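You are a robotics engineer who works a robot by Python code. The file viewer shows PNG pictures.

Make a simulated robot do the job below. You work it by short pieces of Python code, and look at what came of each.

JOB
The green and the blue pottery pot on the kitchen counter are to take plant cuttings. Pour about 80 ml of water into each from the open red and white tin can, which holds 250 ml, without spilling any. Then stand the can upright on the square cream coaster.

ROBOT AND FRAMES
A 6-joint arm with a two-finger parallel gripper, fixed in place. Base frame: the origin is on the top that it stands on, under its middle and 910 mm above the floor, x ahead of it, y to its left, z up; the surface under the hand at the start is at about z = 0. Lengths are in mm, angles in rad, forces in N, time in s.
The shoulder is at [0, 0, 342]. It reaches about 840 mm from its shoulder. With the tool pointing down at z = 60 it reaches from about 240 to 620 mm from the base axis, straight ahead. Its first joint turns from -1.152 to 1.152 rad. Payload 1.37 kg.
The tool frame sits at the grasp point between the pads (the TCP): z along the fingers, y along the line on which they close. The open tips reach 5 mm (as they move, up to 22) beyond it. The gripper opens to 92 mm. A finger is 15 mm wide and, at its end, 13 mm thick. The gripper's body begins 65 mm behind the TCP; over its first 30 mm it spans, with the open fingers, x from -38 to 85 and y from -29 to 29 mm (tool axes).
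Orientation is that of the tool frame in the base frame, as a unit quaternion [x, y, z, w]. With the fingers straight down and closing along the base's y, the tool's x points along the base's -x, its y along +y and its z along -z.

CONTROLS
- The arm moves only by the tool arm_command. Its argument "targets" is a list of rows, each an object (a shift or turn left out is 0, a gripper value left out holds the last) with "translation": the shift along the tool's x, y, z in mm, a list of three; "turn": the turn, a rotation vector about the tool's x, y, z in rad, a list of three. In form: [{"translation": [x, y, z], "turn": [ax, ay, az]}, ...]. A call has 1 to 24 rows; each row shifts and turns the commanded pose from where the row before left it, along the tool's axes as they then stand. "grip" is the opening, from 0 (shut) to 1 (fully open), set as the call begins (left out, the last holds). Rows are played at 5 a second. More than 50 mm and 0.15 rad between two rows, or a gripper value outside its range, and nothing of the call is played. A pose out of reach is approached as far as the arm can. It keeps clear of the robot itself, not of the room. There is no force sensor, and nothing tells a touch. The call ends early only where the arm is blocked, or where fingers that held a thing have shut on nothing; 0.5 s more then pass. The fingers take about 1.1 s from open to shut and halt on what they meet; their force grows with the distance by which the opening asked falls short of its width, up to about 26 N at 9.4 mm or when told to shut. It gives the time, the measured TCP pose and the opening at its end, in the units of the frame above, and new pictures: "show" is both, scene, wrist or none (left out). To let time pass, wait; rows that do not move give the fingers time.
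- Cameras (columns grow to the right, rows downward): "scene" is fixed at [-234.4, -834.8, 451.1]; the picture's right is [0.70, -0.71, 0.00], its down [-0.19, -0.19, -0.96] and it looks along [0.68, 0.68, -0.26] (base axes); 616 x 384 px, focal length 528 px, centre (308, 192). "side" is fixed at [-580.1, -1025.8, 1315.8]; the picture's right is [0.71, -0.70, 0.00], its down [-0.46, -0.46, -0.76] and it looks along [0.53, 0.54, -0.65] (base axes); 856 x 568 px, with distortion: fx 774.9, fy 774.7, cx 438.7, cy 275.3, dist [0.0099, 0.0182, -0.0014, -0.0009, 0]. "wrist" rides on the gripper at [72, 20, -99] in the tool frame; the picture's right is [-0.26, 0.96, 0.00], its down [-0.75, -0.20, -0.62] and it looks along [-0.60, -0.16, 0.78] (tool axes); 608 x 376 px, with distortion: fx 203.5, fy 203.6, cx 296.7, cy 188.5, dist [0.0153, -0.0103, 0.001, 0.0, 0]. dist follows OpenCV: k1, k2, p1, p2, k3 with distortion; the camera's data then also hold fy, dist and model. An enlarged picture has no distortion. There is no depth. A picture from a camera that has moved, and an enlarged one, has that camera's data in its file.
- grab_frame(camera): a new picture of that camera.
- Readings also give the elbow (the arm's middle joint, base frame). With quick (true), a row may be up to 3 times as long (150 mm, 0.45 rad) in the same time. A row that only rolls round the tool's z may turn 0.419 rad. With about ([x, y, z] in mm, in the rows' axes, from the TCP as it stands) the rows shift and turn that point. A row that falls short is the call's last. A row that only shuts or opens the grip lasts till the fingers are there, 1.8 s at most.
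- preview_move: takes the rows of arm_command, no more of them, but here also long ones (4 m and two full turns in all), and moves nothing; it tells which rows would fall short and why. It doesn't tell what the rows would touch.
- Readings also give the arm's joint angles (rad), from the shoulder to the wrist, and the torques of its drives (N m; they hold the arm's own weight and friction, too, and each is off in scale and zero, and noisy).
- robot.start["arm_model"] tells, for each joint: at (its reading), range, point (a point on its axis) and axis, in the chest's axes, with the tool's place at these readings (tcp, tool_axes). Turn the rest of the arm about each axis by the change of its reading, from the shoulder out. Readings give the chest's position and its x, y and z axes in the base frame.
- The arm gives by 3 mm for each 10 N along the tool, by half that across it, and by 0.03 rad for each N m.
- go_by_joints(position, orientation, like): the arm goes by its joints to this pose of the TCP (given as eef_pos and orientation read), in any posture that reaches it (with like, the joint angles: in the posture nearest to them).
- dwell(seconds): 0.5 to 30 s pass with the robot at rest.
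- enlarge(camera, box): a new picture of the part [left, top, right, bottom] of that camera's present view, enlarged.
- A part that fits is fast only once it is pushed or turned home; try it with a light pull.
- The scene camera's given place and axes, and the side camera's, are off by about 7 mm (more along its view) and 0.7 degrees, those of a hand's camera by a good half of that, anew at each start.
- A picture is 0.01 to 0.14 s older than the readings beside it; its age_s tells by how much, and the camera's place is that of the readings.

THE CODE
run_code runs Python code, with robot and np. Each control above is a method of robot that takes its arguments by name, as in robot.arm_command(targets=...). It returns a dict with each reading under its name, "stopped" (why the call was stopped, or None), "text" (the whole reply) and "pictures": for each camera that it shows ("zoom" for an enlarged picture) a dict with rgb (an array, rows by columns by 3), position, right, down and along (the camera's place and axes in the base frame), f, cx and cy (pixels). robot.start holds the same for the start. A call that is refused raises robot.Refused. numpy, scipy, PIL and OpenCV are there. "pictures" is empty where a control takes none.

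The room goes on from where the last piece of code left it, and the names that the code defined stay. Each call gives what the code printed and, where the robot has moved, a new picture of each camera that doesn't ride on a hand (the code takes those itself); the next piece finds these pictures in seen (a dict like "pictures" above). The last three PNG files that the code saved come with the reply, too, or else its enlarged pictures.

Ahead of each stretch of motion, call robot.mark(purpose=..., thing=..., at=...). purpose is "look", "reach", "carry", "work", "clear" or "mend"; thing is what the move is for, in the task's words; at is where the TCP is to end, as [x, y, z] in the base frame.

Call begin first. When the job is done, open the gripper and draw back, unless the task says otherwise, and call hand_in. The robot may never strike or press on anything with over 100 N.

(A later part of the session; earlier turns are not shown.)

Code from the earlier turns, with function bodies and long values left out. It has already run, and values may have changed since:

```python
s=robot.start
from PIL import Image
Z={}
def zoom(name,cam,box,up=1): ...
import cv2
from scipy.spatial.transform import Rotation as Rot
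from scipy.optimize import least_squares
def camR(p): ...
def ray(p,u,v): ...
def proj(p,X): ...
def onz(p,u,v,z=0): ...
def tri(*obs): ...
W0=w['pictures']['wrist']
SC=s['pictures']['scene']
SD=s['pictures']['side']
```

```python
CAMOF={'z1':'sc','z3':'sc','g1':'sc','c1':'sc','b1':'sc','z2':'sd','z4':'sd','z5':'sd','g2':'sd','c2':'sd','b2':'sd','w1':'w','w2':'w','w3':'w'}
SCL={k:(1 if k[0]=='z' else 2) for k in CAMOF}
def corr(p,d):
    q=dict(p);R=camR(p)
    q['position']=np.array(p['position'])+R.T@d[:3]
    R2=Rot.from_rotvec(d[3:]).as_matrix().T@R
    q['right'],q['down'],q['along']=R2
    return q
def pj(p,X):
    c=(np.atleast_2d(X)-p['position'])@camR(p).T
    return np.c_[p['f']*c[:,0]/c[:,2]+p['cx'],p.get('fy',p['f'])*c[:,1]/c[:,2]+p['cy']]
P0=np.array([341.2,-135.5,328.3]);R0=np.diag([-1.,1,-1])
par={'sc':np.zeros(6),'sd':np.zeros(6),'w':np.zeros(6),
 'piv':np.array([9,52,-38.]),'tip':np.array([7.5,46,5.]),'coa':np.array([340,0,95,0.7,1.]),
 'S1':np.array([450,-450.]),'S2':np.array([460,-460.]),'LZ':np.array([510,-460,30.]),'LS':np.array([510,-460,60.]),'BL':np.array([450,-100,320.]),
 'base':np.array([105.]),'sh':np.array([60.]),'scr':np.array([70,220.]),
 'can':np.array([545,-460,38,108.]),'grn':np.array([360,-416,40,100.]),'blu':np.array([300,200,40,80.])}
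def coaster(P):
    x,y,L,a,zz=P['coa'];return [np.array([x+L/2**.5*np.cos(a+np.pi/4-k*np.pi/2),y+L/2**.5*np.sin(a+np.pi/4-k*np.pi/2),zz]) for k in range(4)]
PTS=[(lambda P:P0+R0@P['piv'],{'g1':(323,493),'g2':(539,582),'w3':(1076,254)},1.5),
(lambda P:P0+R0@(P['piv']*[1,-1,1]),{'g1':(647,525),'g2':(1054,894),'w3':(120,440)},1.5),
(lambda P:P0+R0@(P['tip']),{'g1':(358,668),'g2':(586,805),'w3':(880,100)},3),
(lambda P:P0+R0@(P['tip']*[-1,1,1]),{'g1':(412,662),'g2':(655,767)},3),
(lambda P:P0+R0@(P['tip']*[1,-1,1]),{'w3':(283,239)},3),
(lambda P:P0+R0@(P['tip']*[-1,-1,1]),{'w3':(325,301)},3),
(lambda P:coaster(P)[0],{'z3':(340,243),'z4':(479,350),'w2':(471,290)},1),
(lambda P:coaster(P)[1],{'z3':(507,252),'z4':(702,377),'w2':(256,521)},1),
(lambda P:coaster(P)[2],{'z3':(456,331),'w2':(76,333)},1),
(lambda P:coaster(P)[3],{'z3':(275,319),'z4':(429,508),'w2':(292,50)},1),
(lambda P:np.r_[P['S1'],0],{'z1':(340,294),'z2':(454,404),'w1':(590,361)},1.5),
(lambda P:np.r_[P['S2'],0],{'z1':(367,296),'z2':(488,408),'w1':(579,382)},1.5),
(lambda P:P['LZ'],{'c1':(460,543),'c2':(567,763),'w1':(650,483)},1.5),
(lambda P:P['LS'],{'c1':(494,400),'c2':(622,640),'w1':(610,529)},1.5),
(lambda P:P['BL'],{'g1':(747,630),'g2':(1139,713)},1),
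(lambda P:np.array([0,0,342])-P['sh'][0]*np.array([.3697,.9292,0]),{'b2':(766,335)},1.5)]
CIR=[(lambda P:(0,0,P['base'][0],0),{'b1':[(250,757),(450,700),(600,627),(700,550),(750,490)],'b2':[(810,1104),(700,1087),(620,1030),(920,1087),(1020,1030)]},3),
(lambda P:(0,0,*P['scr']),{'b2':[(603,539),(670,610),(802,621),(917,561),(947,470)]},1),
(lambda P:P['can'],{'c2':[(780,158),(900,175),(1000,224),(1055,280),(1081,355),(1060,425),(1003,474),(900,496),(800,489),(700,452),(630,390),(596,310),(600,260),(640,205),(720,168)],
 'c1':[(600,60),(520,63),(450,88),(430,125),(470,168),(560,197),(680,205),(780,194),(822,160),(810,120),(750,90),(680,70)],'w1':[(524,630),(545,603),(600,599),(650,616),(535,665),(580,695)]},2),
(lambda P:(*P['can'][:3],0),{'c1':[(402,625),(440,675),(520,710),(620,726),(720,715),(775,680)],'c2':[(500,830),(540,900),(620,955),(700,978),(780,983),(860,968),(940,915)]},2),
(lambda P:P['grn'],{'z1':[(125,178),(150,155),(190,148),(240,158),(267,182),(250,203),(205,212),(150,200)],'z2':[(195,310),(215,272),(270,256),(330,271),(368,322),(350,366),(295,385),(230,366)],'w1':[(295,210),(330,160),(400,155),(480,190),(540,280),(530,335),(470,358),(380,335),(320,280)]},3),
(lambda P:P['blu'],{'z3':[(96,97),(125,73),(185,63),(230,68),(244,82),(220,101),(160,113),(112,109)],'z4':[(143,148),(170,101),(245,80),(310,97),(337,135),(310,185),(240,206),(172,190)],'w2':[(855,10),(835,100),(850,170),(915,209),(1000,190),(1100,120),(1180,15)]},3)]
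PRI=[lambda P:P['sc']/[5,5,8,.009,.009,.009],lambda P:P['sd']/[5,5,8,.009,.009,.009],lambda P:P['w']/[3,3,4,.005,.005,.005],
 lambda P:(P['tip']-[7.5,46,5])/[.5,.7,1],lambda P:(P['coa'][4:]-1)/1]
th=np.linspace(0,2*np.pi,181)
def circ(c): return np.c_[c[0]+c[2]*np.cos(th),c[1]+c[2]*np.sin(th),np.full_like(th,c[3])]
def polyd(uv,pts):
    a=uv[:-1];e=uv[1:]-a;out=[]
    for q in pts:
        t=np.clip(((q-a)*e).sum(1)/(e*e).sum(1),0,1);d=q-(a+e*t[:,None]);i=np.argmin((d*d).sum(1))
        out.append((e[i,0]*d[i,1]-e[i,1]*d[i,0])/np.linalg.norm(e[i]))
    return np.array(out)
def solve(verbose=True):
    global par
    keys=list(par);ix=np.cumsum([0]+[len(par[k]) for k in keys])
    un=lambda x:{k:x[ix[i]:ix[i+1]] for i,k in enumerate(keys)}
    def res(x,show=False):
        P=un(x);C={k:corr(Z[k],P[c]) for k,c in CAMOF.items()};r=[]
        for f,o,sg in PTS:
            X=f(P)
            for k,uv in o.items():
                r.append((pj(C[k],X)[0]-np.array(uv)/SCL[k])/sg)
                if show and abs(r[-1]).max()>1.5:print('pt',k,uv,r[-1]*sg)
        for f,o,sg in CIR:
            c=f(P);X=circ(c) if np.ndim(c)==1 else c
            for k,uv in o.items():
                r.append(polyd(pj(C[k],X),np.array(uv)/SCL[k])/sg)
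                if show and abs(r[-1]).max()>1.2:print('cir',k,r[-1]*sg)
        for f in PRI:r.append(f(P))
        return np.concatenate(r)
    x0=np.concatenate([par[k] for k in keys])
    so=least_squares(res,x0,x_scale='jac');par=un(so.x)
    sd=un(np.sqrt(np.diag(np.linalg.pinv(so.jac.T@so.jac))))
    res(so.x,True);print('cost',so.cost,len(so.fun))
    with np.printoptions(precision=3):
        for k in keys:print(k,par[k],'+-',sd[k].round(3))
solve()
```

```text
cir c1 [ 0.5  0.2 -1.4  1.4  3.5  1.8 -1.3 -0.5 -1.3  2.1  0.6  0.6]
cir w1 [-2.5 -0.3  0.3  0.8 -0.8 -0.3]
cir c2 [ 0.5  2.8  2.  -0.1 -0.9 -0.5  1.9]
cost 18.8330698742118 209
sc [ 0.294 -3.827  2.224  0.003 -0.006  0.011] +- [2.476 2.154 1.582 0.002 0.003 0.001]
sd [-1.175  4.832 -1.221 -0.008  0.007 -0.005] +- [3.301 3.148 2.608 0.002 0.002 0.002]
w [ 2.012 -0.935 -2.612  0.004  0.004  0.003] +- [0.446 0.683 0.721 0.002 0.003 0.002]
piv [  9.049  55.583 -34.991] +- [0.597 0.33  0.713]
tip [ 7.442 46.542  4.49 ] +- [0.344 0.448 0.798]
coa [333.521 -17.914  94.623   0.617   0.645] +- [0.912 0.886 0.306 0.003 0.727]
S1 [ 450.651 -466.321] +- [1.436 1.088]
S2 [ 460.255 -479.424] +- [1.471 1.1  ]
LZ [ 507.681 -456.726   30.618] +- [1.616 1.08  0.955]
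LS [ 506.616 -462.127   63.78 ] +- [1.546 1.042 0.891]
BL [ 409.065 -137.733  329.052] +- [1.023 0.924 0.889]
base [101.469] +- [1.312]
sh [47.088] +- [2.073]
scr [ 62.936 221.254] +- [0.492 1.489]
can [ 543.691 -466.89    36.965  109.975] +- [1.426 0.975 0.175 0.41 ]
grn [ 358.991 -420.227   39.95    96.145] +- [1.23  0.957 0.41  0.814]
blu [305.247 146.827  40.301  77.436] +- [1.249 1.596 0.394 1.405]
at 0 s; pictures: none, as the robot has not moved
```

```python
SCc=corr(SC,par['sc']);SDc=corr(SD,par['sd']);W0c=corr(W0,par['w'])
C={k:corr(Z[k],par[c]) for k,c in CAMOF.items()}
print('blender knob top',tri((C['g1'],807/2,386/2),(C['g2'],1220/2,222/2)))
print('cooker knob',tri((SCc,461,161),(SDc,616,231)))
print('cooker handle L',tri((SCc,390,205),(SDc,552,262)), 'R',tri((SCc,533,207),(SDc,671,262)))
print('cooker foot',tri((C['c1'],148/2,408/2),(C['c2'],228/2,350/2),(C['w1'],917/2,490/2)),onz(C['c2'],1100/2,360/2))
print('blender dial',tri((SCc,296,256),(SDc,472,307),(W0c,567/2,262/2)))
print('wall',onz(SCc,100,241),onz(SCc,380,238),onz(SDc,300,246),onz(SDc,660,249),onz(SDc,725,430),onz(SDc,300,432))
a=onz(SCc,100,241);b=onz(SCc,380,238);n=np.array([-(b-a)[1],(b-a)[0],0]);n/=np.linalg.norm(n);print(n.round(3).tolist(),n@a)
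for uv in [(400,8),(500,12),(300,8)]:
    o,d=ray(SCc,*uv);print('cab at wall',o+d*(n@a-n@o)/(n@d))
for zz in (500,535):print([onz(SDc,*uv,zz) for uv in [(430,118),(540,118),(745,120),(322,117)]])
def overlay(p,curves,name,up=2):
    im=cv2.resize(p['rgb'],None,fx=up,fy=up,interpolation=cv2.INTER_CUBIC)
    for X in curves:
        X=np.atleast_2d(X);X=X[((X-p['position'])@p['along'])>10]
        if len(X)==0:continue
        uv=proj(p,X)*up-.5
        for q in uv:
            if abs(q).max()<5000:cv2.circle(im,(int(round(q[0])),int(round(q[1]))),1,(0,255,255),-1)
    Image.fromarray(im).save(name+'.png')
zoom('u1','scene',[280,0,616,200],2);zoom('u2','side',[300,0,856,370],1);zoom('u3','scene',[220,80,560,300],2);
```

```text
blender knob top (array([ 463.4, -102.3,  380.2]), [0.3, 0.3])
cooker knob (array([ 683.9, -334.3,  242.1]), [0.8, 0.8])
cooker handle L (array([ 579.3, -245.4,  158.4]), [0.6, 0.6]) R (array([ 792.8, -434.9,  145.9]), [2.0, 2.0])
cooker foot (array([ 568.7, -348. ,    0.6]), [0.1, 0.2, 0.2]) [ 671.9 -451.1    0. ]
blender dial (array([ 396.5, -169.7,   85.6]), [1.7, 2.0, 3.6])
wall [273.2 411.3   0. ] [763.9 -83.5  -0. ] [305.7 377.8   0. ] [ 990.4 -307.8    0. ] [ 568.9 -740.5    0. ] [ -71.2 -118.6    0. ]
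[0.71, 0.704, 0.0] 483.63625390115
cab at wall [ 786.3 -106.1  540.1]
cab at wall [ 942.5 -263.6  528.8]
cab at wall [630.4  51.2 542.9]
[array([418.3,  -5.8, 500. ]), array([ 583.2, -165.2,  500. ]), array([ 883.1, -468.6,  500. ]), array([259.6, 152.7, 500. ])]
[array([375.2, -49.8, 535. ]), array([ 533. , -202.3,  535. ]), array([ 819.9, -492.6,  535. ]), array([223.3, 101.8, 535. ])]
at 0 s; pictures: u1.png, u2.png, u3.png
```

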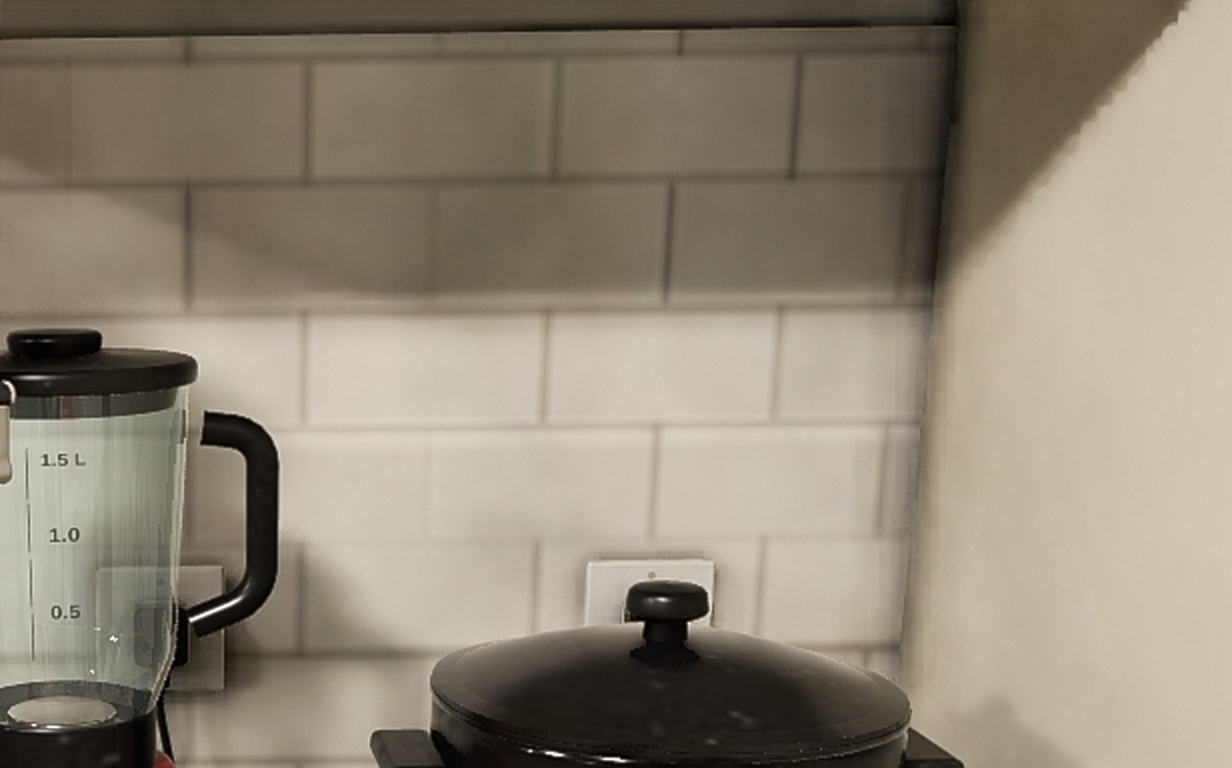

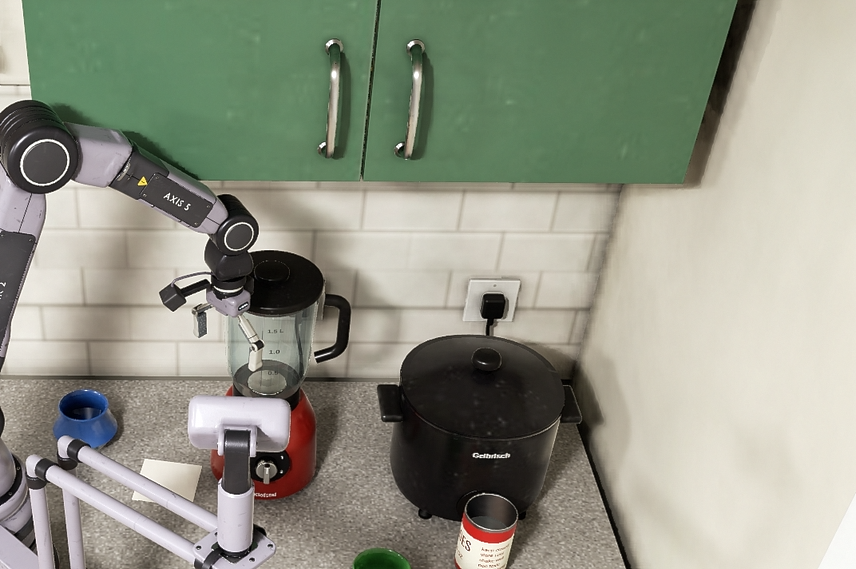

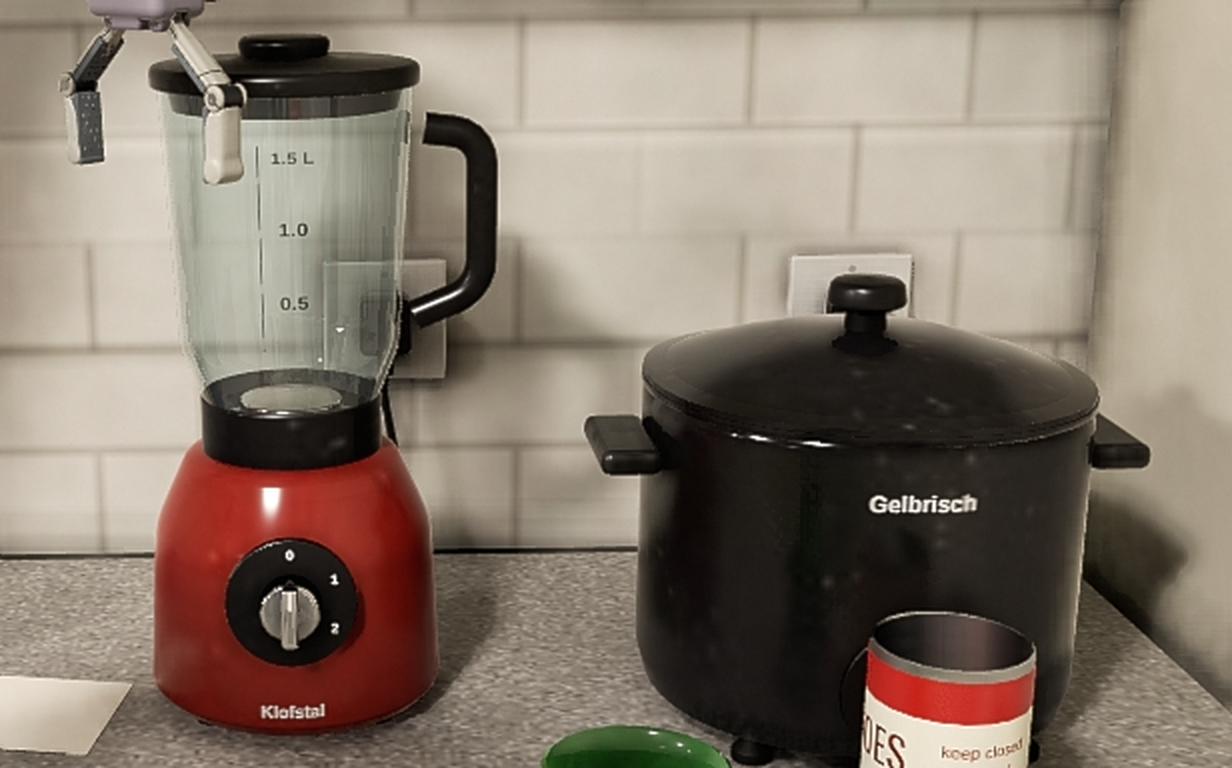

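```python
am=s['arm_model'];AT=np.array(am['at']);RNG=np.array(am['range']);JP=np.array(am['point'])+[0,0,342];JA=np.array(am['axis'])
JI=[0,1,3,4,5,6]
def rv(v):return Rot.from_rotvec(v).as_matrix()
def fk(q):
    R=np.eye(3);t=np.zeros(3);pts={};ax={}
    for i in JI:
        pts[i]=R@JP[i]+t;a=JA[i]/np.linalg.norm(JA[i]);ax[i]=R@a
        Ri=rv(a*(q[i]-AT[i]));t=t+R@(JP[i]-Ri@JP[i]);R=R@Ri
    return R@(np.array(am['tcp'])+[0,0,342])+t,R@np.array(am['tool_axes']).T,pts,ax
def ik(p,R,q0):
    q=np.array(q0,float)
    for it in range(80):
        pp,RR,pts,ax=fk(q);e=np.r_[(p-pp)/300,Rot.from_matrix(R@RR.T).as_rotvec()]
        if np.linalg.norm(e)<1e-5:break
        J=np.array([np.r_[np.cross(ax[i],pp-pts[i])/300,ax[i]] for i in JI]).T
        dq=np.linalg.solve(J.T@J+1e-5*np.eye(6),J.T@e);q[JI]+=dq*min(1,.25/abs(dq).max())
    return q,np.linalg.norm(e)
rad=np.radians
def Rg(psi,phi):
    psi,phi=rad(psi),rad(phi);h=np.array([np.cos(psi),np.sin(psi),0]);up=np.array([0,0,1.])
    z=h*np.cos(phi)-up*np.sin(phi);x=h*np.sin(phi)+up*np.cos(phi);return np.c_[x,np.cross(z,x),z]
def cyl(X,c,r,z0,z1):
    a=np.hypot(X[:,0]-c[0],X[:,1]-c[1])-r;b=np.maximum(z0-X[:,2],X[:,2]-z1)
    return np.hypot(np.maximum(a,0),np.maximum(b,0))+np.minimum(np.maximum(a,b),0)
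def seg(X,a,b,r):
    a=np.array(a,float);b=np.array(b,float);t=np.clip((X-a)@(b-a)/((b-a)@(b-a)),0,1);return np.linalg.norm(X-a-t[:,None]*(b-a),axis=1)-r
def prof(X,c,pr):
    Y=np.c_[np.hypot(X[:,0]-c[0],X[:,1]-c[1]),X[:,2]];pr=np.array(pr,float);pp=np.r_[pr,[[0,pr[-1,1]]]]
    d=np.min([seg(Y,pp[i],pp[i+1],0) for i in range(len(pp)-1)],0)
    return np.where((Y[:,1]<pr[-1,1])&(Y[:,0]<np.interp(Y[:,1],pr[:,1],pr[:,0])),-d,d)
BLc=np.array([463.4,-102.3]);CKc=np.array([684,-336.]);NW=np.array([.71,.704,0]);TW=np.array([.704,-.71,0])
GRN=par['grn'].copy();BLU=par['blu'].copy();CAN=par['can'].copy()
OBS={'counter':lambda X:X[:,2],
'blender':lambda X:np.min([cyl(X,BLc,81,0,130),cyl(X,BLc,73,0,365),cyl(X,BLc,26,0,383),seg(X,[*BLc,85],[405,-161,85],22),seg(X,[534,-173,220],[534,-173,325],16)],0),
'cooker':lambda X:np.min([cyl(X,CKc,128,0,215),seg(X,[560,-265,155],[605,-220,155],20),seg(X,[*CKc,55],[594,-426,55],22)],0),
'green':lambda X:prof(X,GRN,[(30,0),(47,38),(40,GRN[3])]),'blue':lambda X:prof(X,BLU,[(32,0),(53,30),(41,BLU[3])]),
'wall':lambda X:484-X@NW,'cab':lambda X:np.linalg.norm(np.maximum(np.c_[222-X@NW,530-X[:,2],80-X@TW],0),axis=1),
'handles':lambda X:np.min([seg(X,NW*195+TW*t+[0,0,560],NW*195+TW*t+[0,0,730],10) for t in (480,560)],0)}
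SELF={'base':lambda X:np.minimum(cyl(X,(0,0),85,0,390),cyl(X,(0,0),102,0,45)),
'bracket':lambda X:np.min([seg(X,[0,-60,150],[0,-215,150],32),seg(X,[0,-200,150],[0,-200,425],40),seg(X,[0,-200,425],[0,-500,425],40)],0)}
def spheres(q,op=92):
    p,R,pts,ax=fk(q);S=[];N=[]
    def add(n,X,r):S.append(np.r_[X,r]);N.append(n)
    for t in np.linspace(.3,.9,5):add('upper',pts[1]+(pts[3]-pts[1])*t,44)
    for k in(-1,1):add('elbow',pts[3]+ax[3]*k*18,48)
    for t in np.linspace(.2,.9,7):add('fore',pts[3]+(pts[5]-pts[3])*t+(1-t)*28*np.cross(ax[4],ax[3]),42-12*t)
    add('wrist',pts[5],38)
    for zz,r in((-160,36),(-125,28),(-88,36)):add('hand',p+R@[0,0,zz],r)
    add('cam',p+R@[80,22,-109],24);add('cam',p+R@[48,13,-112],12)
    dz=8 if op<85 else 0
    for k in(-1,1):
        for zz,yy,r in((-35,9.5,12),(-18,6,10),(-3,6,10)):add('finger',p+R@[0,k*(op/2+yy),zz+dz],r)
    return np.array(S),N,p,R
def clear(q,op=92,can=None,extra={},skip=()):
    S,N,p,R=spheres(q,op);out=[]
    if can is not None:
        X=p+can@R.T;S=np.r_[S,np.c_[X,np.zeros(len(X))]];N=N+['can']*len(X)
    N=np.array(N)
    for k,f in {**OBS,**extra}.items():
        if k in skip:continue
        d=f(S[:,:3])-S[:,3];i=d.argmin();out.append((int(d[i]),k,str(N[i])))
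    m=~np.isin(N,['upper'])
    for k,f in SELF.items():
        d=f(S[m,:3])-S[m,3];i=d.argmin();out.append((int(d[i]),k,str(N[m][i])))
    return sorted(out)
def lim(q):return min(np.minimum(q-RNG[:,0],RNG[:,1]-q)[JI])
def show(n,q,e=0,**k):
    print(n,np.round(q[JI],2).tolist(),'lim %.2f'%lim(q),'ERR' if e>1e-3 else '','elb z %d'%fk(q)[2][3][2],clear(q,**k)[:3])
cv=[circ((*BLc,81,10)),circ((*BLc,73,360)),circ((*CKc,128,180)),circ((*CKc,128,50)),circ((*GRN[:2],47,38)),circ((*GRN[:2],30,0)),circ((*BLU[:2],53,30)),circ((*BLU[:2],32,0))]
overlay(SCc,[c[::3] for c in cv],'o1');overlay(W0c,[c[::3] for c in cv],'o2')
show('start',AT)
for phi in (15,25):
  for psi in (-50,-58,-66,-75):
    for q0 in ([.6,1.3,0,1.2,2.2,.7,.5],):
        q,e=ik(np.r_[CAN[:2],60],Rg(psi,phi),q0);show(f'grasp {phi} {psi}',q,e)
  for psi in (-20,-30,-45,-60):
        q,e=ik(np.r_[333.5,-18,61],Rg(psi,phi),[-.3,1.4,0,2.3,2.6,1.5,0]);show(f'coaster {phi} {psi}',q,e)
```

```text
start [0.38, 0.29, 1.97, -0.0, 0.88, -0.38] lim 0.59  elb z 677 [(37, 'cab', 'wrist'), (38, 'blender', 'hand'), (107, 'handles', 'wrist')]
grasp 15 -50 [0.65, 1.51, 1.09, 3.45, 0.78, -0.16] lim -0.58  elb z 334 [(-17, 'cooker', 'finger'), (35, 'green', 'hand'), (46, 'counter', 'hand')]
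grasp 15 -58 [0.61, 1.53, 1.03, 3.71, 0.79, -0.31] lim -0.85  elb z 327 [(-17, 'cooker', 'finger'), (46, 'counter', 'hand'), (56, 'green', 'hand')]
grasp 15 -66 [0.56, 1.56, 0.94, 3.98, 0.81, -0.48] lim -1.11  elb z 316 [(-17, 'cooker', 'finger'), (46, 'blender', 'elbow'), (46, 'counter', 'hand')]
grasp 15 -75 [0.52, 1.62, 0.77, 4.27, 0.85, -0.7] lim -1.41  elb z 294 [(-17, 'cooker', 'finger'), (32, 'blender', 'fore'), (46, 'counter', 'hand')]
coaster 15 -20 [-0.28, 1.56, 2.45, 3.83, 2.01, 0.52] lim -0.96  elb z 316 [(40, 'base', 'wrist'), (45, 'blue', 'finger'), (47, 'counter', 'hand')]
coaster 15 -30 [-0.42, 1.5, 2.4, 4.06, 1.78, 0.61] lim -1.20  elb z 335 [(46, 'blue', 'finger'), (47, 'counter', 'hand'), (64, 'base', 'wrist')]
coaster 15 -45 [-0.52, 1.42, 2.29, 4.35, 1.49, 0.55] lim -1.49  elb z 363 [(26, 'blue', 'hand'), (47, 'counter', 'hand'), (64, 'blender', 'finger')]
coaster 15 -60 [-0.54, 1.37, 2.16, 4.63, 1.32, 0.4] lim -1.77  elb z 383 [(-5, 'blue', 'hand'), (47, 'counter', 'hand'), (51, 'blender', 'finger')]
grasp 25 -50 [0.66, 1.44, 1.1, 3.52, 0.56, -0.23] lim -0.66  elb z 356 [(-17, 'cooker', 'finger'), (42, 'green', 'hand'), (51, 'counter', 'finger')]
grasp 25 -58 [0.61, 1.46, 1.04, 3.84, 0.58, -0.43] lim -0.97  elb z 350 [(-17, 'cooker', 'finger'), (51, 'counter', 'finger'), (61, 'blender', 'elbow')]
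grasp 25 -66 [0.58, 1.49, 0.96, 4.14, 0.63, -0.63] lim -1.28  elb z 339 [(-15, 'cooker', 'finger'), (49, 'blender', 'elbow'), (51, 'counter', 'finger')]
grasp 25 -75 [0.54, 1.55, 0.8, 4.47, 0.71, -0.86] lim -1.60  elb z 319 [(-14, 'cooker', 'finger'), (38, 'blender', 'fore'), (51, 'counter', 'finger')]
coaster 25 -20 [-0.25, 1.45, 2.52, 3.7, 1.84, 0.44] lim -0.83  elb z 356 [(47, 'blue', 'finger'), (50, 'base', 'wrist'), (52, 'counter', 'finger')]
coaster 25 -30 [-0.37, 1.4, 2.47, 3.93, 1.63, 0.54] lim -1.06  elb z 373 [(49, 'blue', 'finger'), (52, 'counter', 'finger'), (71, 'base', 'wrist')]
coaster 25 -45 [-0.47, 1.33, 2.36, 4.22, 1.35, 0.53] lim -1.36  elb z 399 [(37, 'blue', 'hand'), (52, 'counter', 'finger'), (64, 'blender', 'finger')]
coaster 25 -60 [-0.5, 1.28, 2.23, 4.53, 1.17, 0.4] lim -1.66  elb z 416 [(18, 'blue', 'hand'), (50, 'blender', 'finger'), (52, 'counter', 'finger')]
at 0 s; pictures: o1.png, o2.png
```

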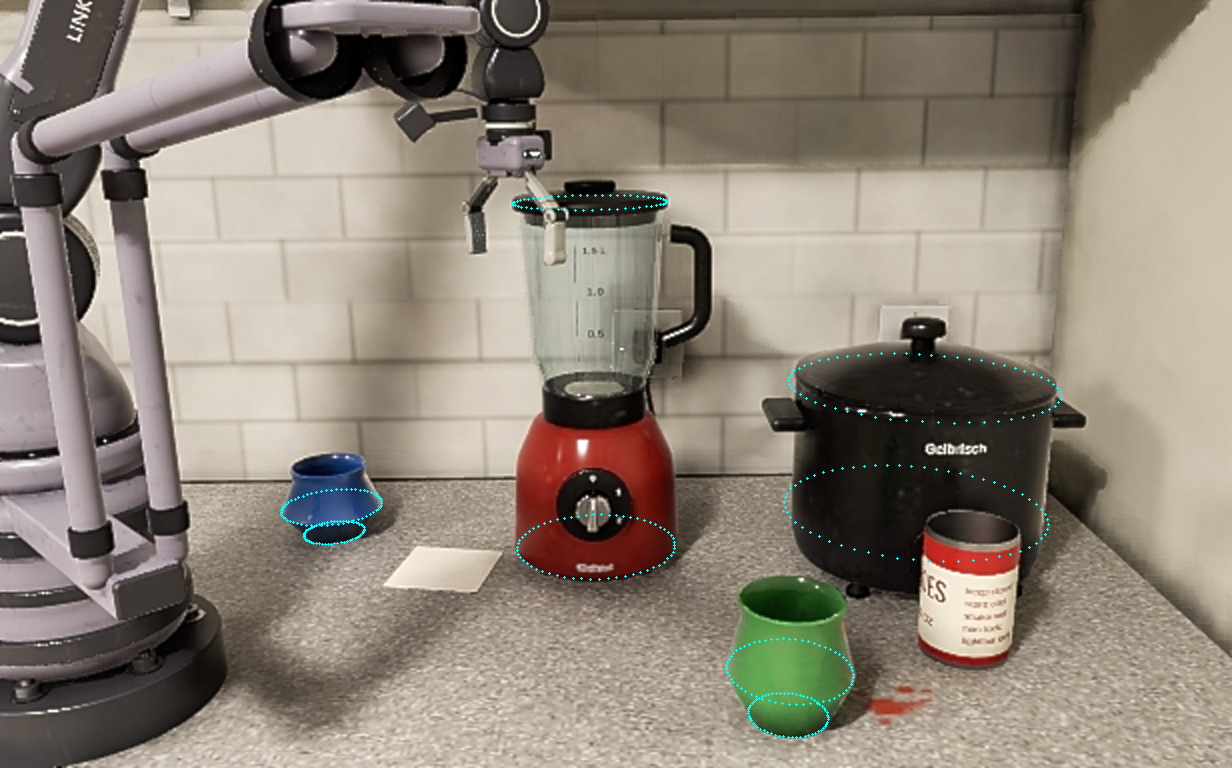

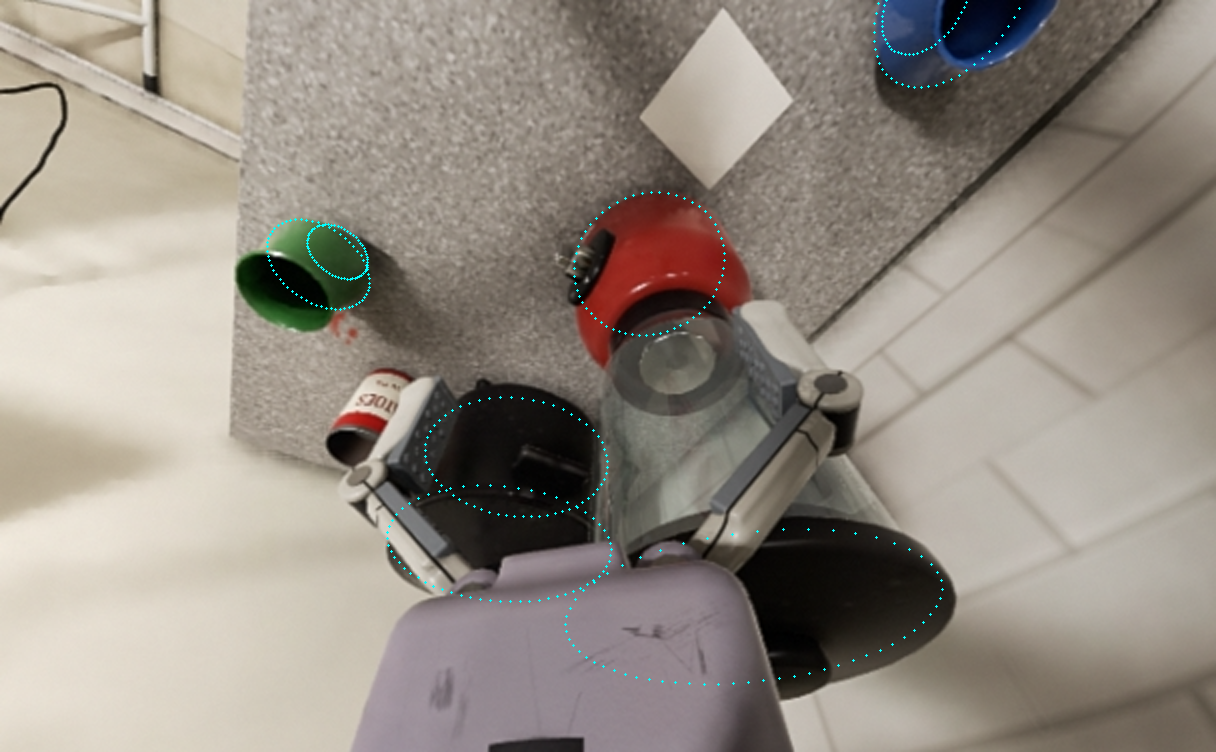

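```python
def oncyl(p,u,v,c,r,far=False):
    o,d=ray(p,u,v);a=d[:2]@d[:2];b=2*d[:2]@(o[:2]-c);cc=(o[:2]-c)@(o[:2]-c)-r*r
    return o+d*(-b+(1 if far else -1)*np.sqrt(b*b-4*a*cc))/(2*a)
for k,uv in [('c2',(765,157)),('c2',(765,122)),('c2',(513,275)),('c2',(560,390)),('c1',(358,270)),('c1',(425,147))]:
    print(k,uv,oncyl(C[k],uv[0]/2,uv[1]/2,CKc,128))
print('water',[oncyl(C['c2'],u/2,v/2,CAN[:2],36,True) for u,v in [(660,381),(750,366),(840,378),(920,414),(975,458)]])
zoom('k2','side',[520,205,720,385],2);zoom('kw','wrist',[160,170,320,310],2);zoom('k1','scene',[375,150,560,340],2);
```

```text
c2 (765, 157) [ 591.6 -424.5   83.9]
c2 (765, 122) [ 590.7 -423.7   91.7]
c2 (513, 275) [ 570.9 -396.    51.4]
c2 (560, 390) [ 576.5 -405.4   27.8]
c1 (358, 270) [ 571.1 -396.4   48.9]
c1 (425, 147) [ 577.4 -406.8   78.6]
water [array([ 556.3, -433.2,   64.5]), array([ 569. , -441.3,   64.7]), array([ 576.9, -453. ,   64.9]), array([ 579.7, -466.4,   64.6]), array([ 577.9, -478. ,   64.5])]
at 0 s; pictures: k2.png, kw.png, k1.png
```

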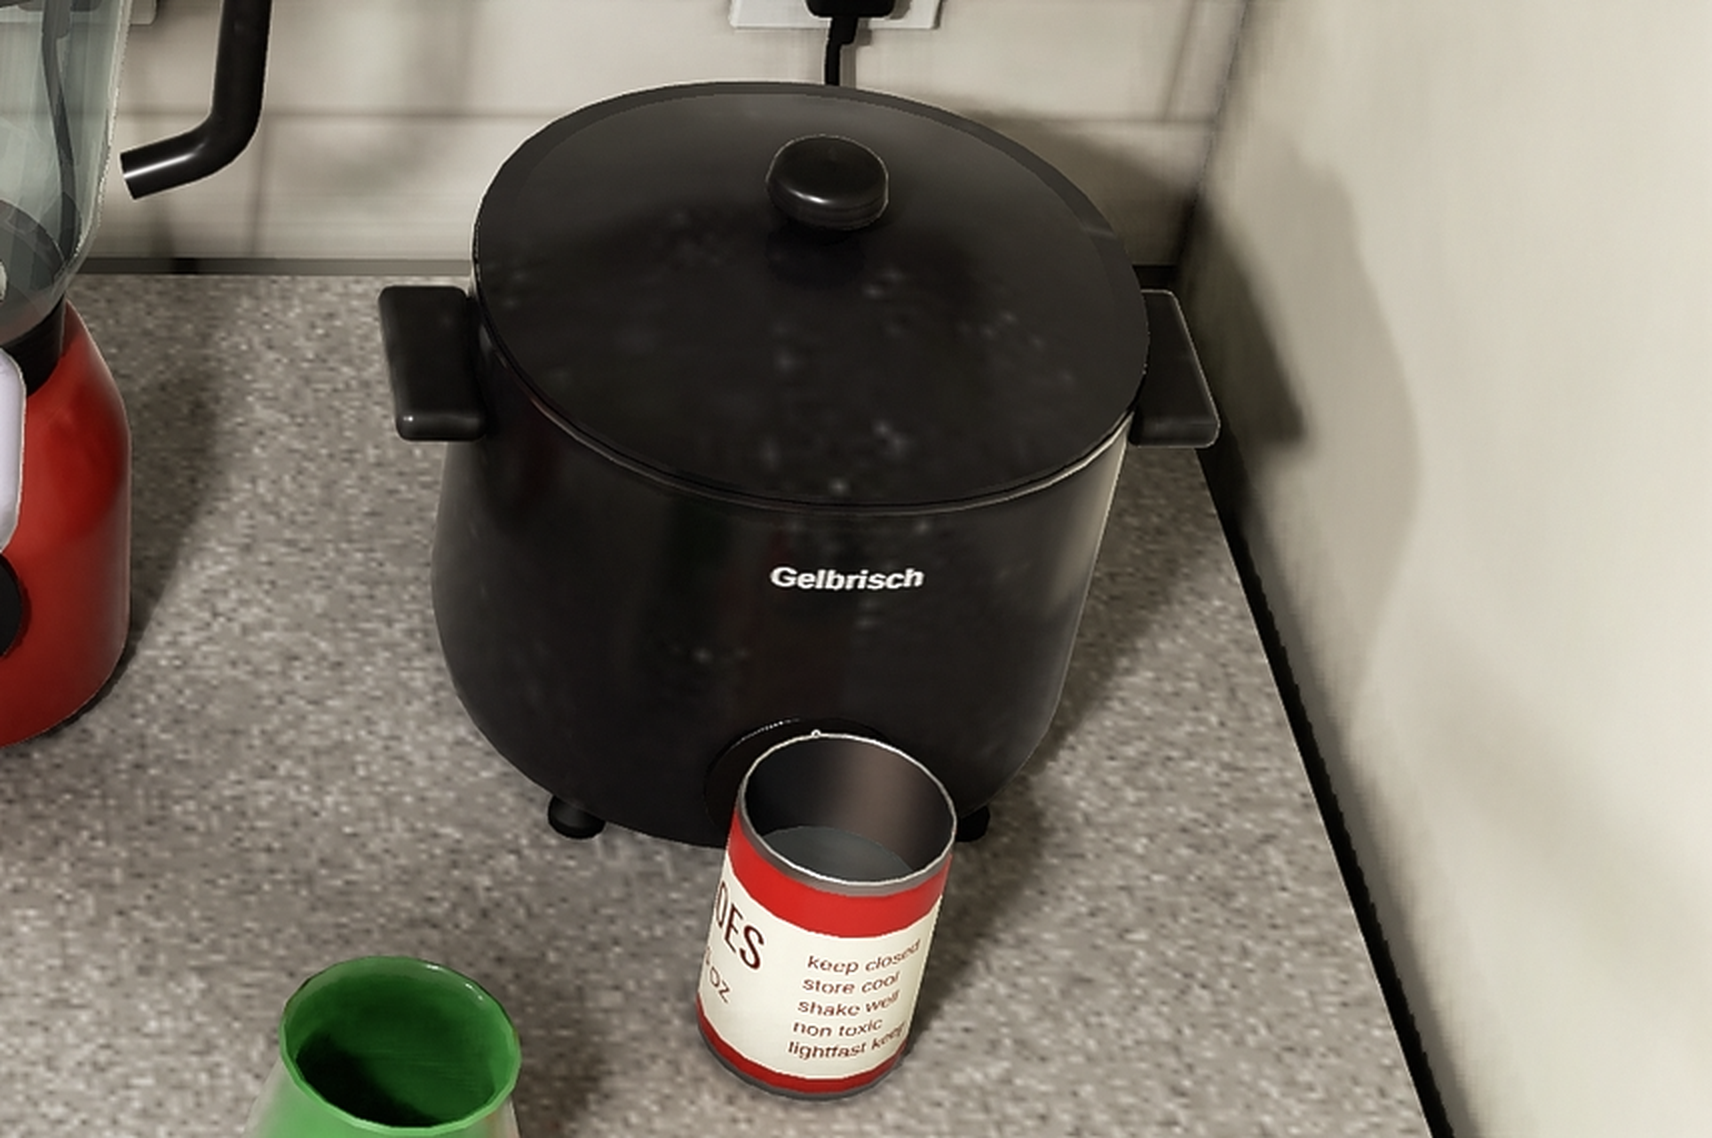

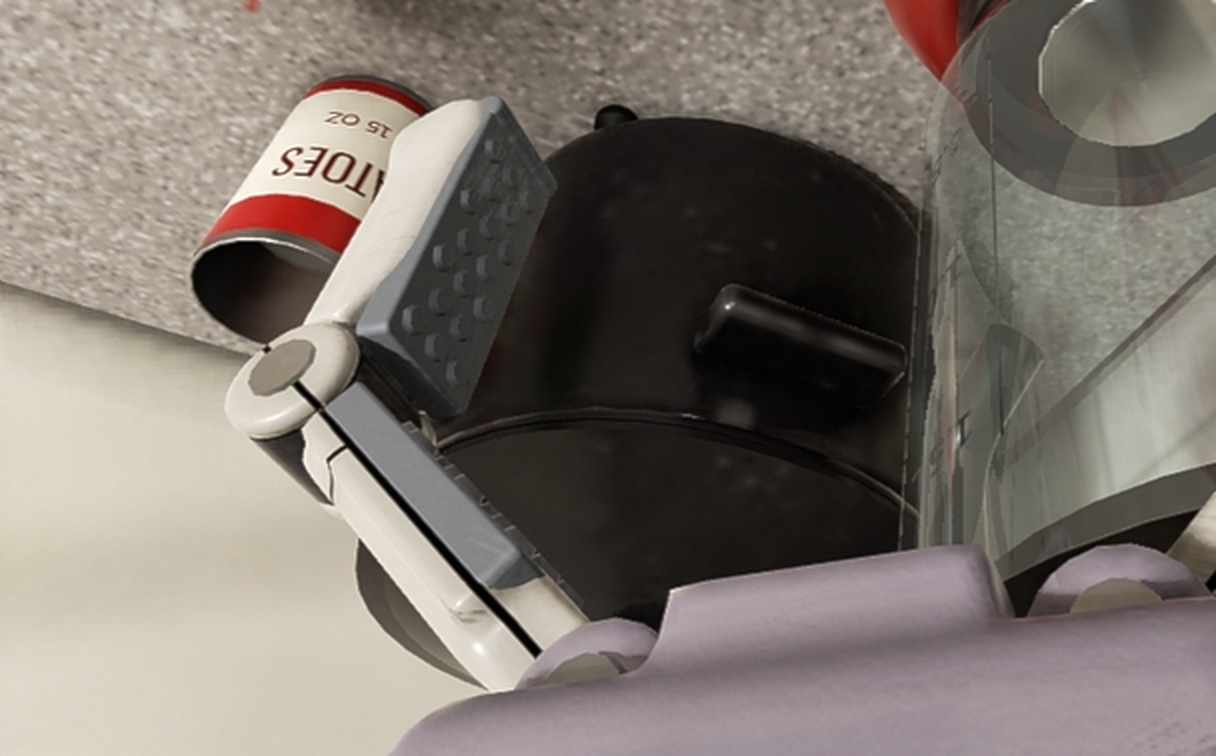

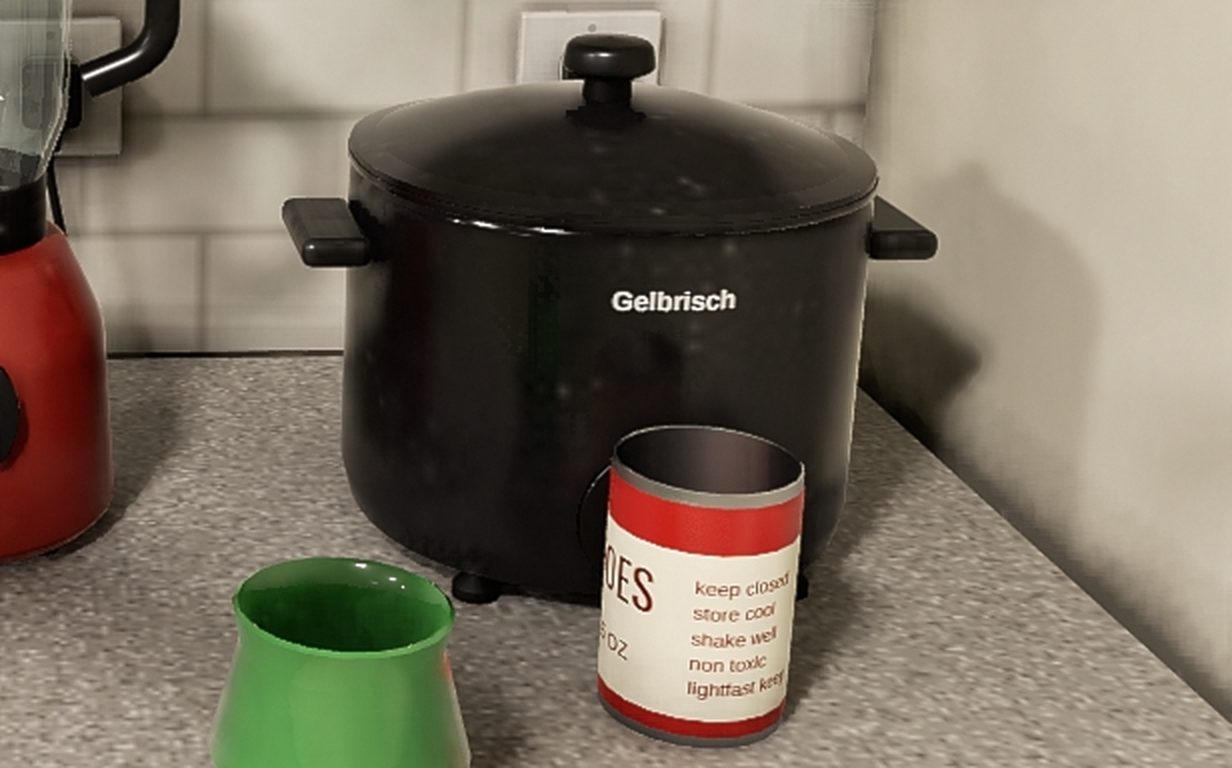

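```python
CAMOF.update(k1='sc',k2='sd',kw='w');SCL.update(k1=2,k2=2,kw=2)
par.update(ck=np.array([684,-336,128,185.]),G1=np.array([580,-410,150.]),G2=np.array([610,-440,150.]))
CIR.append((lambda P:P['ck'],{'k2':[(473,250),(520,148),(620,96),(740,81),(900,100),(1030,158),(1120,245),(1150,335),(1100,432),(1000,483),(850,502),(700,480),(580,425),(500,340)],
 'k1':[(349,145),(375,115),(878,178),(855,145),(420,200),(560,224),(700,228),(820,212)],'kw':[(480,434),(600,420),(750,437),(870,488),(357,575),(390,640),(460,678)]},3))
PTS+=[(lambda P:P['G1'],{'k1':(621,301),'k2':(782,577)},1),(lambda P:P['G2'],{'k1':(729,301),'k2':(914,578)},1)]
solve()
C={k:corr(Z[k],par[c]) for k,c in CAMOF.items()}
for g in('G1','G2'):print(np.linalg.norm(par[g][:2]-par['ck'][:2]))
```

```text
cir c1 [ 0.6  0.3 -1.3  1.4  3.5  1.8 -1.4 -0.6 -1.4  2.1  0.6  0.7]
cir w1 [-2.9 -0.5  0.3  1.  -1.  -0.5]
cir c2 [ 0.6  2.9  2.1  0.  -0.8 -0.4  1.9]
cir k1 [-1.9  0.6  1.1  0.6  3.8  3.1  2.6  1.6]
cir kw [ 2.3  1.3  1.5  0.6 -0.3  5.1  2.1]
cost 25.457883006791977 246
sc [ 0.381 -3.731  2.318  0.004 -0.006  0.012] +- [2.448 2.13  1.556 0.002 0.003 0.001]
sd [-1.172  4.365 -1.005 -0.008  0.007 -0.005] +- [3.279 3.09  2.601 0.002 0.002 0.002]
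w [ 2.029 -0.839 -2.475  0.005  0.004  0.003] +- [0.442 0.681 0.705 0.002 0.003 0.002]
piv [  9.013  55.545 -34.936] +- [0.596 0.325 0.709]
tip [ 7.437 46.518  4.515] +- [0.344 0.447 0.797]
coa [333.294 -17.997  94.587   0.617   0.756] +- [0.901 0.863 0.305 0.003 0.721]
S1 [ 450.336 -466.301] +- [1.425 1.077]
S2 [ 459.931 -479.405] +- [1.459 1.089]
LZ [ 507.376 -456.721   30.554] +- [1.604 1.069 0.954]
LS [ 506.345 -462.115   63.689] +- [1.536 1.032 0.89 ]
BL [ 408.965 -137.829  329.024] +- [1.018 0.917 0.882]
base [101.321] +- [1.305]
sh [46.839] +- [2.067]
scr [ 62.922 221.487] +- [0.492 1.483]
can [ 543.296 -466.953   36.947  109.955] +- [1.412 0.963 0.175 0.409]
grn [ 358.823 -420.19    39.938   96.084] +- [1.224 0.95  0.41  0.812]
blu [305.06  146.629  40.283  77.605] +- [1.241 1.571 0.394 1.396]
ck [ 679.813 -337.49   122.534  190.742] +- [1.968 1.278 0.697 1.125]
G1 [ 578.922 -405.557  155.059] +- [2.449 1.511 1.641]
G2 [ 612.572 -438.036  154.202] +- [2.551 1.503 1.651]
121.70473117528125
120.95804608621471
at 0 s; pictures: none, as the robot has not moved
```

```python
CKc=par['ck'][:2].copy();GRN=par['grn'].copy();BLU=par['blu'].copy();CAN=par['can'].copy();COA=par['coa'][:2].copy()
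def dial(X):
    Y=X-np.r_[CKc,58];Y=np.c_[Y@TW,Y[:,2],-(Y@NW)]
    return np.min([cyl(Y,(0,0),38,100,126),cyl(Y,(0,0),17,100,146)],0)
OBS['cooker']=lambda X:np.min([cyl(X,CKc,123,0,215),seg(X,[560,-265,155],[605,-220,155],20)],0)
OBS['dial']=dial
for phi in (25,30,35):
  for psi in (-15,-8,0,6):
    q,e=ik(np.r_[CAN[:2],58],Rg(psi,phi),[.8,1.5,0,.7,2.,.7,.9]);show(f'grasp {phi} {psi}',q,e,op=84)
PHI=30;GZ=58
for psi in (15,25,35,50):
    q,e=ik(np.r_[COA,GZ+1],Rg(psi,PHI),[.3,1.4,0,2.3,2.6,1.5,0]);show(f'coaster {psi}',q,e)
# can geometry in the tool frame
def setgrasp(Rt,pt,canc):
    global RG0,CANP,CAX,CC
    RG0=Rt;CAX=Rt.T@[0,0,1.];CC=Rt.T@(np.r_[canc,0]-pt)
    CANP=np.concatenate([(circ((*canc,37.2,zz))[::4]-pt)@Rt for zz in np.linspace(0,110,23)])
setgrasp(Rg(0,PHI),np.array([0,0,GZ]),[0,0])
def pourpose(pot,alpha,delta,theta,back,h):
    a=rad(alpha);u=np.array([np.cos(a),np.sin(a),0]);Ru=Rg(alpha-delta,PHI)
    lip=CC+110*CAX+Ru.T@u*36.5
    R=rv(np.cross([0,0,1],u)*rad(theta))@Ru
    return np.r_[pot[:2],pot[3]+h]-u*back-R@lip,R
for nm,pot,psis,q0,ths in (('G',GRN,(-20,0,20),[1,1.3,0,1.8,2.2,1,.3],(45,55,65)),('B',BLU,(45,60,75,90),[.1,1.3,0,2.3,2.2,1.3,0],(58,68,77))):
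  for delta in (90,-90):
    for psi in psis:
      q=q0
      for t in ths[::2]:
        p,R=pourpose(pot,psi+delta,delta,t,14,30);q,e=ik(p,R,q);show(f'{nm} d{delta} psi{psi} t{t}',q,e,op=74,can=CANP)
```

```text
grasp 25 -15 [0.85, 1.5, 0.95, 2.13, 0.63, 0.64] lim 0.27  elb z 337 [(-5, 'green', 'hand'), (-2, 'dial', 'finger'), (13, 'cooker', 'finger')]
grasp 25 -8 [0.88, 1.54, 0.83, 1.88, 0.69, 0.82] lim 0.24  elb z 321 [(-5, 'green', 'hand'), (2, 'dial', 'finger'), (17, 'cooker', 'finger')]
grasp 25 0 [0.9, 1.62, 0.63, 1.61, 0.79, 1.03] lim 0.21  elb z 293 [(0, 'green', 'hand'), (8, 'dial', 'finger'), (22, 'cooker', 'finger')]
grasp 25 6 [0.92, 1.76, 0.3, 1.38, 0.91, 1.27] lim 0.20  elb z 245 [(8, 'green', 'hand'), (13, 'dial', 'finger'), (26, 'cooker', 'finger')]
grasp 30 -15 [0.84, 1.48, 0.94, 1.99, 0.54, 0.78] lim 0.28  elb z 345 [(-2, 'dial', 'finger'), (7, 'green', 'hand'), (13, 'cooker', 'finger')]
grasp 30 -8 [0.87, 1.52, 0.83, 1.73, 0.62, 0.95] lim 0.25  elb z 330 [(2, 'dial', 'finger'), (8, 'green', 'hand'), (17, 'cooker', 'finger')]
grasp 30 0 [0.89, 1.59, 0.63, 1.48, 0.75, 1.14] lim 0.22  elb z 302 [(9, 'dial', 'finger'), (13, 'green', 'hand'), (22, 'cooker', 'finger')]
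grasp 30 6 [0.91, 1.72, 0.33, 1.27, 0.88, 1.35] lim 0.21  elb z 258 [(13, 'dial', 'finger'), (19, 'green', 'hand'), (26, 'cooker', 'finger')]
grasp 35 -15 [0.83, 1.46, 0.91, 1.79, 0.47, 0.98] lim 0.29  elb z 350 [(-2, 'dial', 'finger'), (13, 'cooker', 'finger'), (21, 'green', 'hand')]
grasp 35 -8 [0.86, 1.5, 0.8, 1.55, 0.57, 1.13] lim 0.26  elb z 335 [(3, 'dial', 'finger'), (17, 'cooker', 'finger'), (21, 'green', 'hand')]
grasp 35 0 [0.88, 1.58, 0.61, 1.32, 0.71, 1.29] lim 0.23  elb z 308 [(9, 'dial', 'finger'), (22, 'cooker', 'finger'), (25, 'green', 'hand')]
grasp 35 6 [0.9, 1.71, 0.3, 1.12, 0.87, 1.48] lim 0.22  elb z 261 [(13, 'dial', 'finger'), (26, 'cooker', 'finger'), (31, 'green', 'hand')]
coaster 15 [0.34, 1.39, 2.53, 2.62, 1.72, -0.42] lim 0.03  elb z 377 [(1, 'blender', 'elbow'), (50, 'counter', 'finger'), (58, 'base', 'wrist')]
coaster 25 [0.46, 1.34, 2.48, 2.4, 1.53, -0.52] lim 0.08  elb z 393 [(25, 'blender', 'finger'), (50, 'counter', 'finger'), (61, 'blue', 'finger')]
coaster 35 [0.53, 1.3, 2.42, 2.2, 1.34, -0.53] lim 0.15  elb z 409 [(19, 'blender', 'finger'), (50, 'counter', 'finger'), (65, 'blue', 'finger')]
coaster 50 [0.58, 1.25, 2.29, 1.9, 1.14, -0.44] lim 0.27  elb z 427 [(13, 'blender', 'finger'), (50, 'counter', 'finger'), (75, 'blue', 'finger')]
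G d90 psi-20 t45 [1.08, 1.16, 1.8, 2.77, 1.05, -0.79] lim 0.04  elb z 455 [(-11, 'green', 'finger'), (47, 'counter', 'can'), (60, 'bracket', 'elbow')]
G d90 psi-20 t65 [1.04, 1.17, 1.85, 2.92, 1.24, -1.16] lim -0.06  elb z 453 [(0, 'green', 'finger'), (71, 'bracket', 'elbow'), (78, 'counter', 'can')]
G d90 psi0 t45 [1.15, 1.21, 1.59, 2.25, 0.98, -0.58] lim -0.03  elb z 439 [(-11, 'green', 'finger'), (37, 'bracket', 'elbow'), (47, 'counter', 'can')]
G d90 psi0 t65 [1.13, 1.21, 1.66, 2.43, 1.14, -1.01] lim -0.02  elb z 441 [(0, 'green', 'finger'), (42, 'bracket', 'elbow'), (78, 'counter', 'can')]
G d90 psi20 t45 [1.17, 1.3, 1.29, 1.75, 1.04, -0.28] lim -0.06  elb z 408 [(-11, 'green', 'finger'), (33, 'bracket', 'elbow'), (47, 'counter', 'can')]
G d90 psi20 t65 [1.17, 1.28, 1.39, 1.96, 1.15, -0.74] lim -0.05  elb z 415 [(0, 'green', 'finger'), (32, 'bracket', 'elbow'), (78, 'counter', 'can')]
G d-90 psi-20 t45 [1.05, 1.16, 1.85, 2.0, 1.15, 0.99] lim 0.07  elb z 458 [(-11, 'green', 'finger'), (47, 'counter', 'can'), (69, 'bracket', 'elbow')]
G d-90 psi-20 t65 [1.09, 1.18, 1.79, 1.88, 1.3, 1.36] lim 0.03  elb z 450 [(0, 'green', 'finger'), (58, 'bracket', 'elbow'), (78, 'counter', 'can')]
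G d-90 psi0 t45 [1.14, 1.2, 1.66, 1.51, 1.21, 1.17] lim -0.02  elb z 444 [(-11, 'green', 'finger'), (41, 'bracket', 'elbow'), (47, 'counter', 'can')]
G d-90 psi0 t65 [1.15, 1.23, 1.57, 1.44, 1.39, 1.54] lim -0.04  elb z 432 [(0, 'green', 'finger'), (36, 'bracket', 'elbow'), (78, 'counter', 'can')]
G d-90 psi20 t45 [1.17, 1.27, 1.38, 1.11, 1.4, 1.32] lim -0.05  elb z 418 [(-11, 'green', 'finger'), (32, 'bracket', 'elbow'), (47, 'counter', 'can')]
G d-90 psi20 t65 [1.17, 1.32, 1.26, 1.09, 1.61, 1.69] lim -0.06  elb z 400 [(0, 'green', 'finger'), (35, 'bracket', 'elbow'), (78, 'counter', 'can')]
B d90 psi45 t58 [-0.17, 1.36, 2.54, 2.97, 2.05, -1.2] lim -0.10  elb z 388 [(-5, 'blue', 'finger'), (48, 'counter', 'can'), (62, 'base', 'wrist')]
B d90 psi45 t77 [-0.25, 1.41, 2.54, 3.11, 2.26, -1.4] lim -0.26  elb z 370 [(5, 'blue', 'finger'), (53, 'base', 'wrist'), (76, 'blender', 'can')]
B d90 psi60 t58 [-0.02, 1.29, 2.46, 2.57, 1.82, -1.4] lim 0.11  elb z 410 [(-5, 'blue', 'finger'), (35, 'blender', 'elbow'), (48, 'counter', 'can')]
B d90 psi60 t77 [-0.06, 1.35, 2.47, 2.6, 2.06, -1.71] lim -0.05  elb z 391 [(5, 'blue', 'finger'), (33, 'blender', 'elbow'), (77, 'counter', 'finger')]
B d90 psi75 t58 [0.06, 1.24, 2.34, 2.28, 1.58, -1.41] lim 0.22  elb z 430 [(-5, 'blue', 'finger'), (27, 'blender', 'fore'), (48, 'counter', 'can')]
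B d90 psi75 t77 [0.04, 1.29, 2.37, 2.28, 1.8, -1.76] lim 0.20  elb z 413 [(5, 'blue', 'finger'), (28, 'blender', 'elbow'), (66, 'wall', 'can')]
B d90 psi90 t58 [0.07, 1.2, 2.2, 2.01, 1.41, -1.32] lim 0.36  elb z 442 [(-5, 'blue', 'finger'), (20, 'blender', 'fore'), (39, 'cab', 'elbow')]
B d90 psi90 t77 [0.08, 1.24, 2.24, 2.02, 1.6, -1.68] lim 0.33  elb z 429 [(5, 'blue', 'finger'), (18, 'blender', 'fore'), (45, 'wall', 'can')]
B d-90 psi45 t58 [-0.13, 1.34, 2.53, 2.09, 1.66, 0.43] lim 0.04  elb z 392 [(-5, 'blue', 'finger'), (48, 'counter', 'can'), (51, 'blender', 'elbow')]
B d-90 psi45 t77 [-0.06, 1.35, 2.48, 1.9, 1.69, 0.73] lim 0.09  elb z 390 [(5, 'blue', 'finger'), (33, 'blender', 'elbow'), (77, 'counter', 'finger')]
B d-90 psi60 t58 [0.01, 1.28, 2.43, 1.77, 1.38, 0.49] lim 0.13  elb z 415 [(-5, 'blue', 'finger'), (34, 'blender', 'elbow'), (48, 'counter', 'can')]
B d-90 psi60 t77 [0.04, 1.29, 2.37, 1.6, 1.46, 0.85] lim 0.19  elb z 413 [(5, 'blue', 'finger'), (28, 'blender', 'elbow'), (68, 'cab', 'elbow')]
B d-90 psi75 t58 [0.06, 1.23, 2.31, 1.44, 1.22, 0.66] lim 0.25  elb z 433 [(-5, 'blue', 'finger'), (25, 'blender', 'fore'), (48, 'cab', 'elbow')]
B d-90 psi75 t77 [0.08, 1.24, 2.24, 1.3, 1.36, 1.04] lim 0.32  elb z 428 [(5, 'blue', 'finger'), (18, 'blender', 'fore'), (53, 'cab', 'elbow')]
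B d-90 psi90 t58 [0.07, 1.2, 2.17, 1.11, 1.19, 0.86] lim 0.39  elb z 443 [(-5, 'blue', 'finger'), (19, 'blender', 'fore'), (38, 'cab', 'elbow')]
B d-90 psi90 t77 [0.07, 1.22, 2.1, 1.02, 1.36, 1.22] lim 0.47  elb z 435 [(5, 'blue', 'finger'), (14, 'blender', 'fore'), (46, 'cab', 'elbow')]
at 0 s; pictures: none, as the robot has not moved
```

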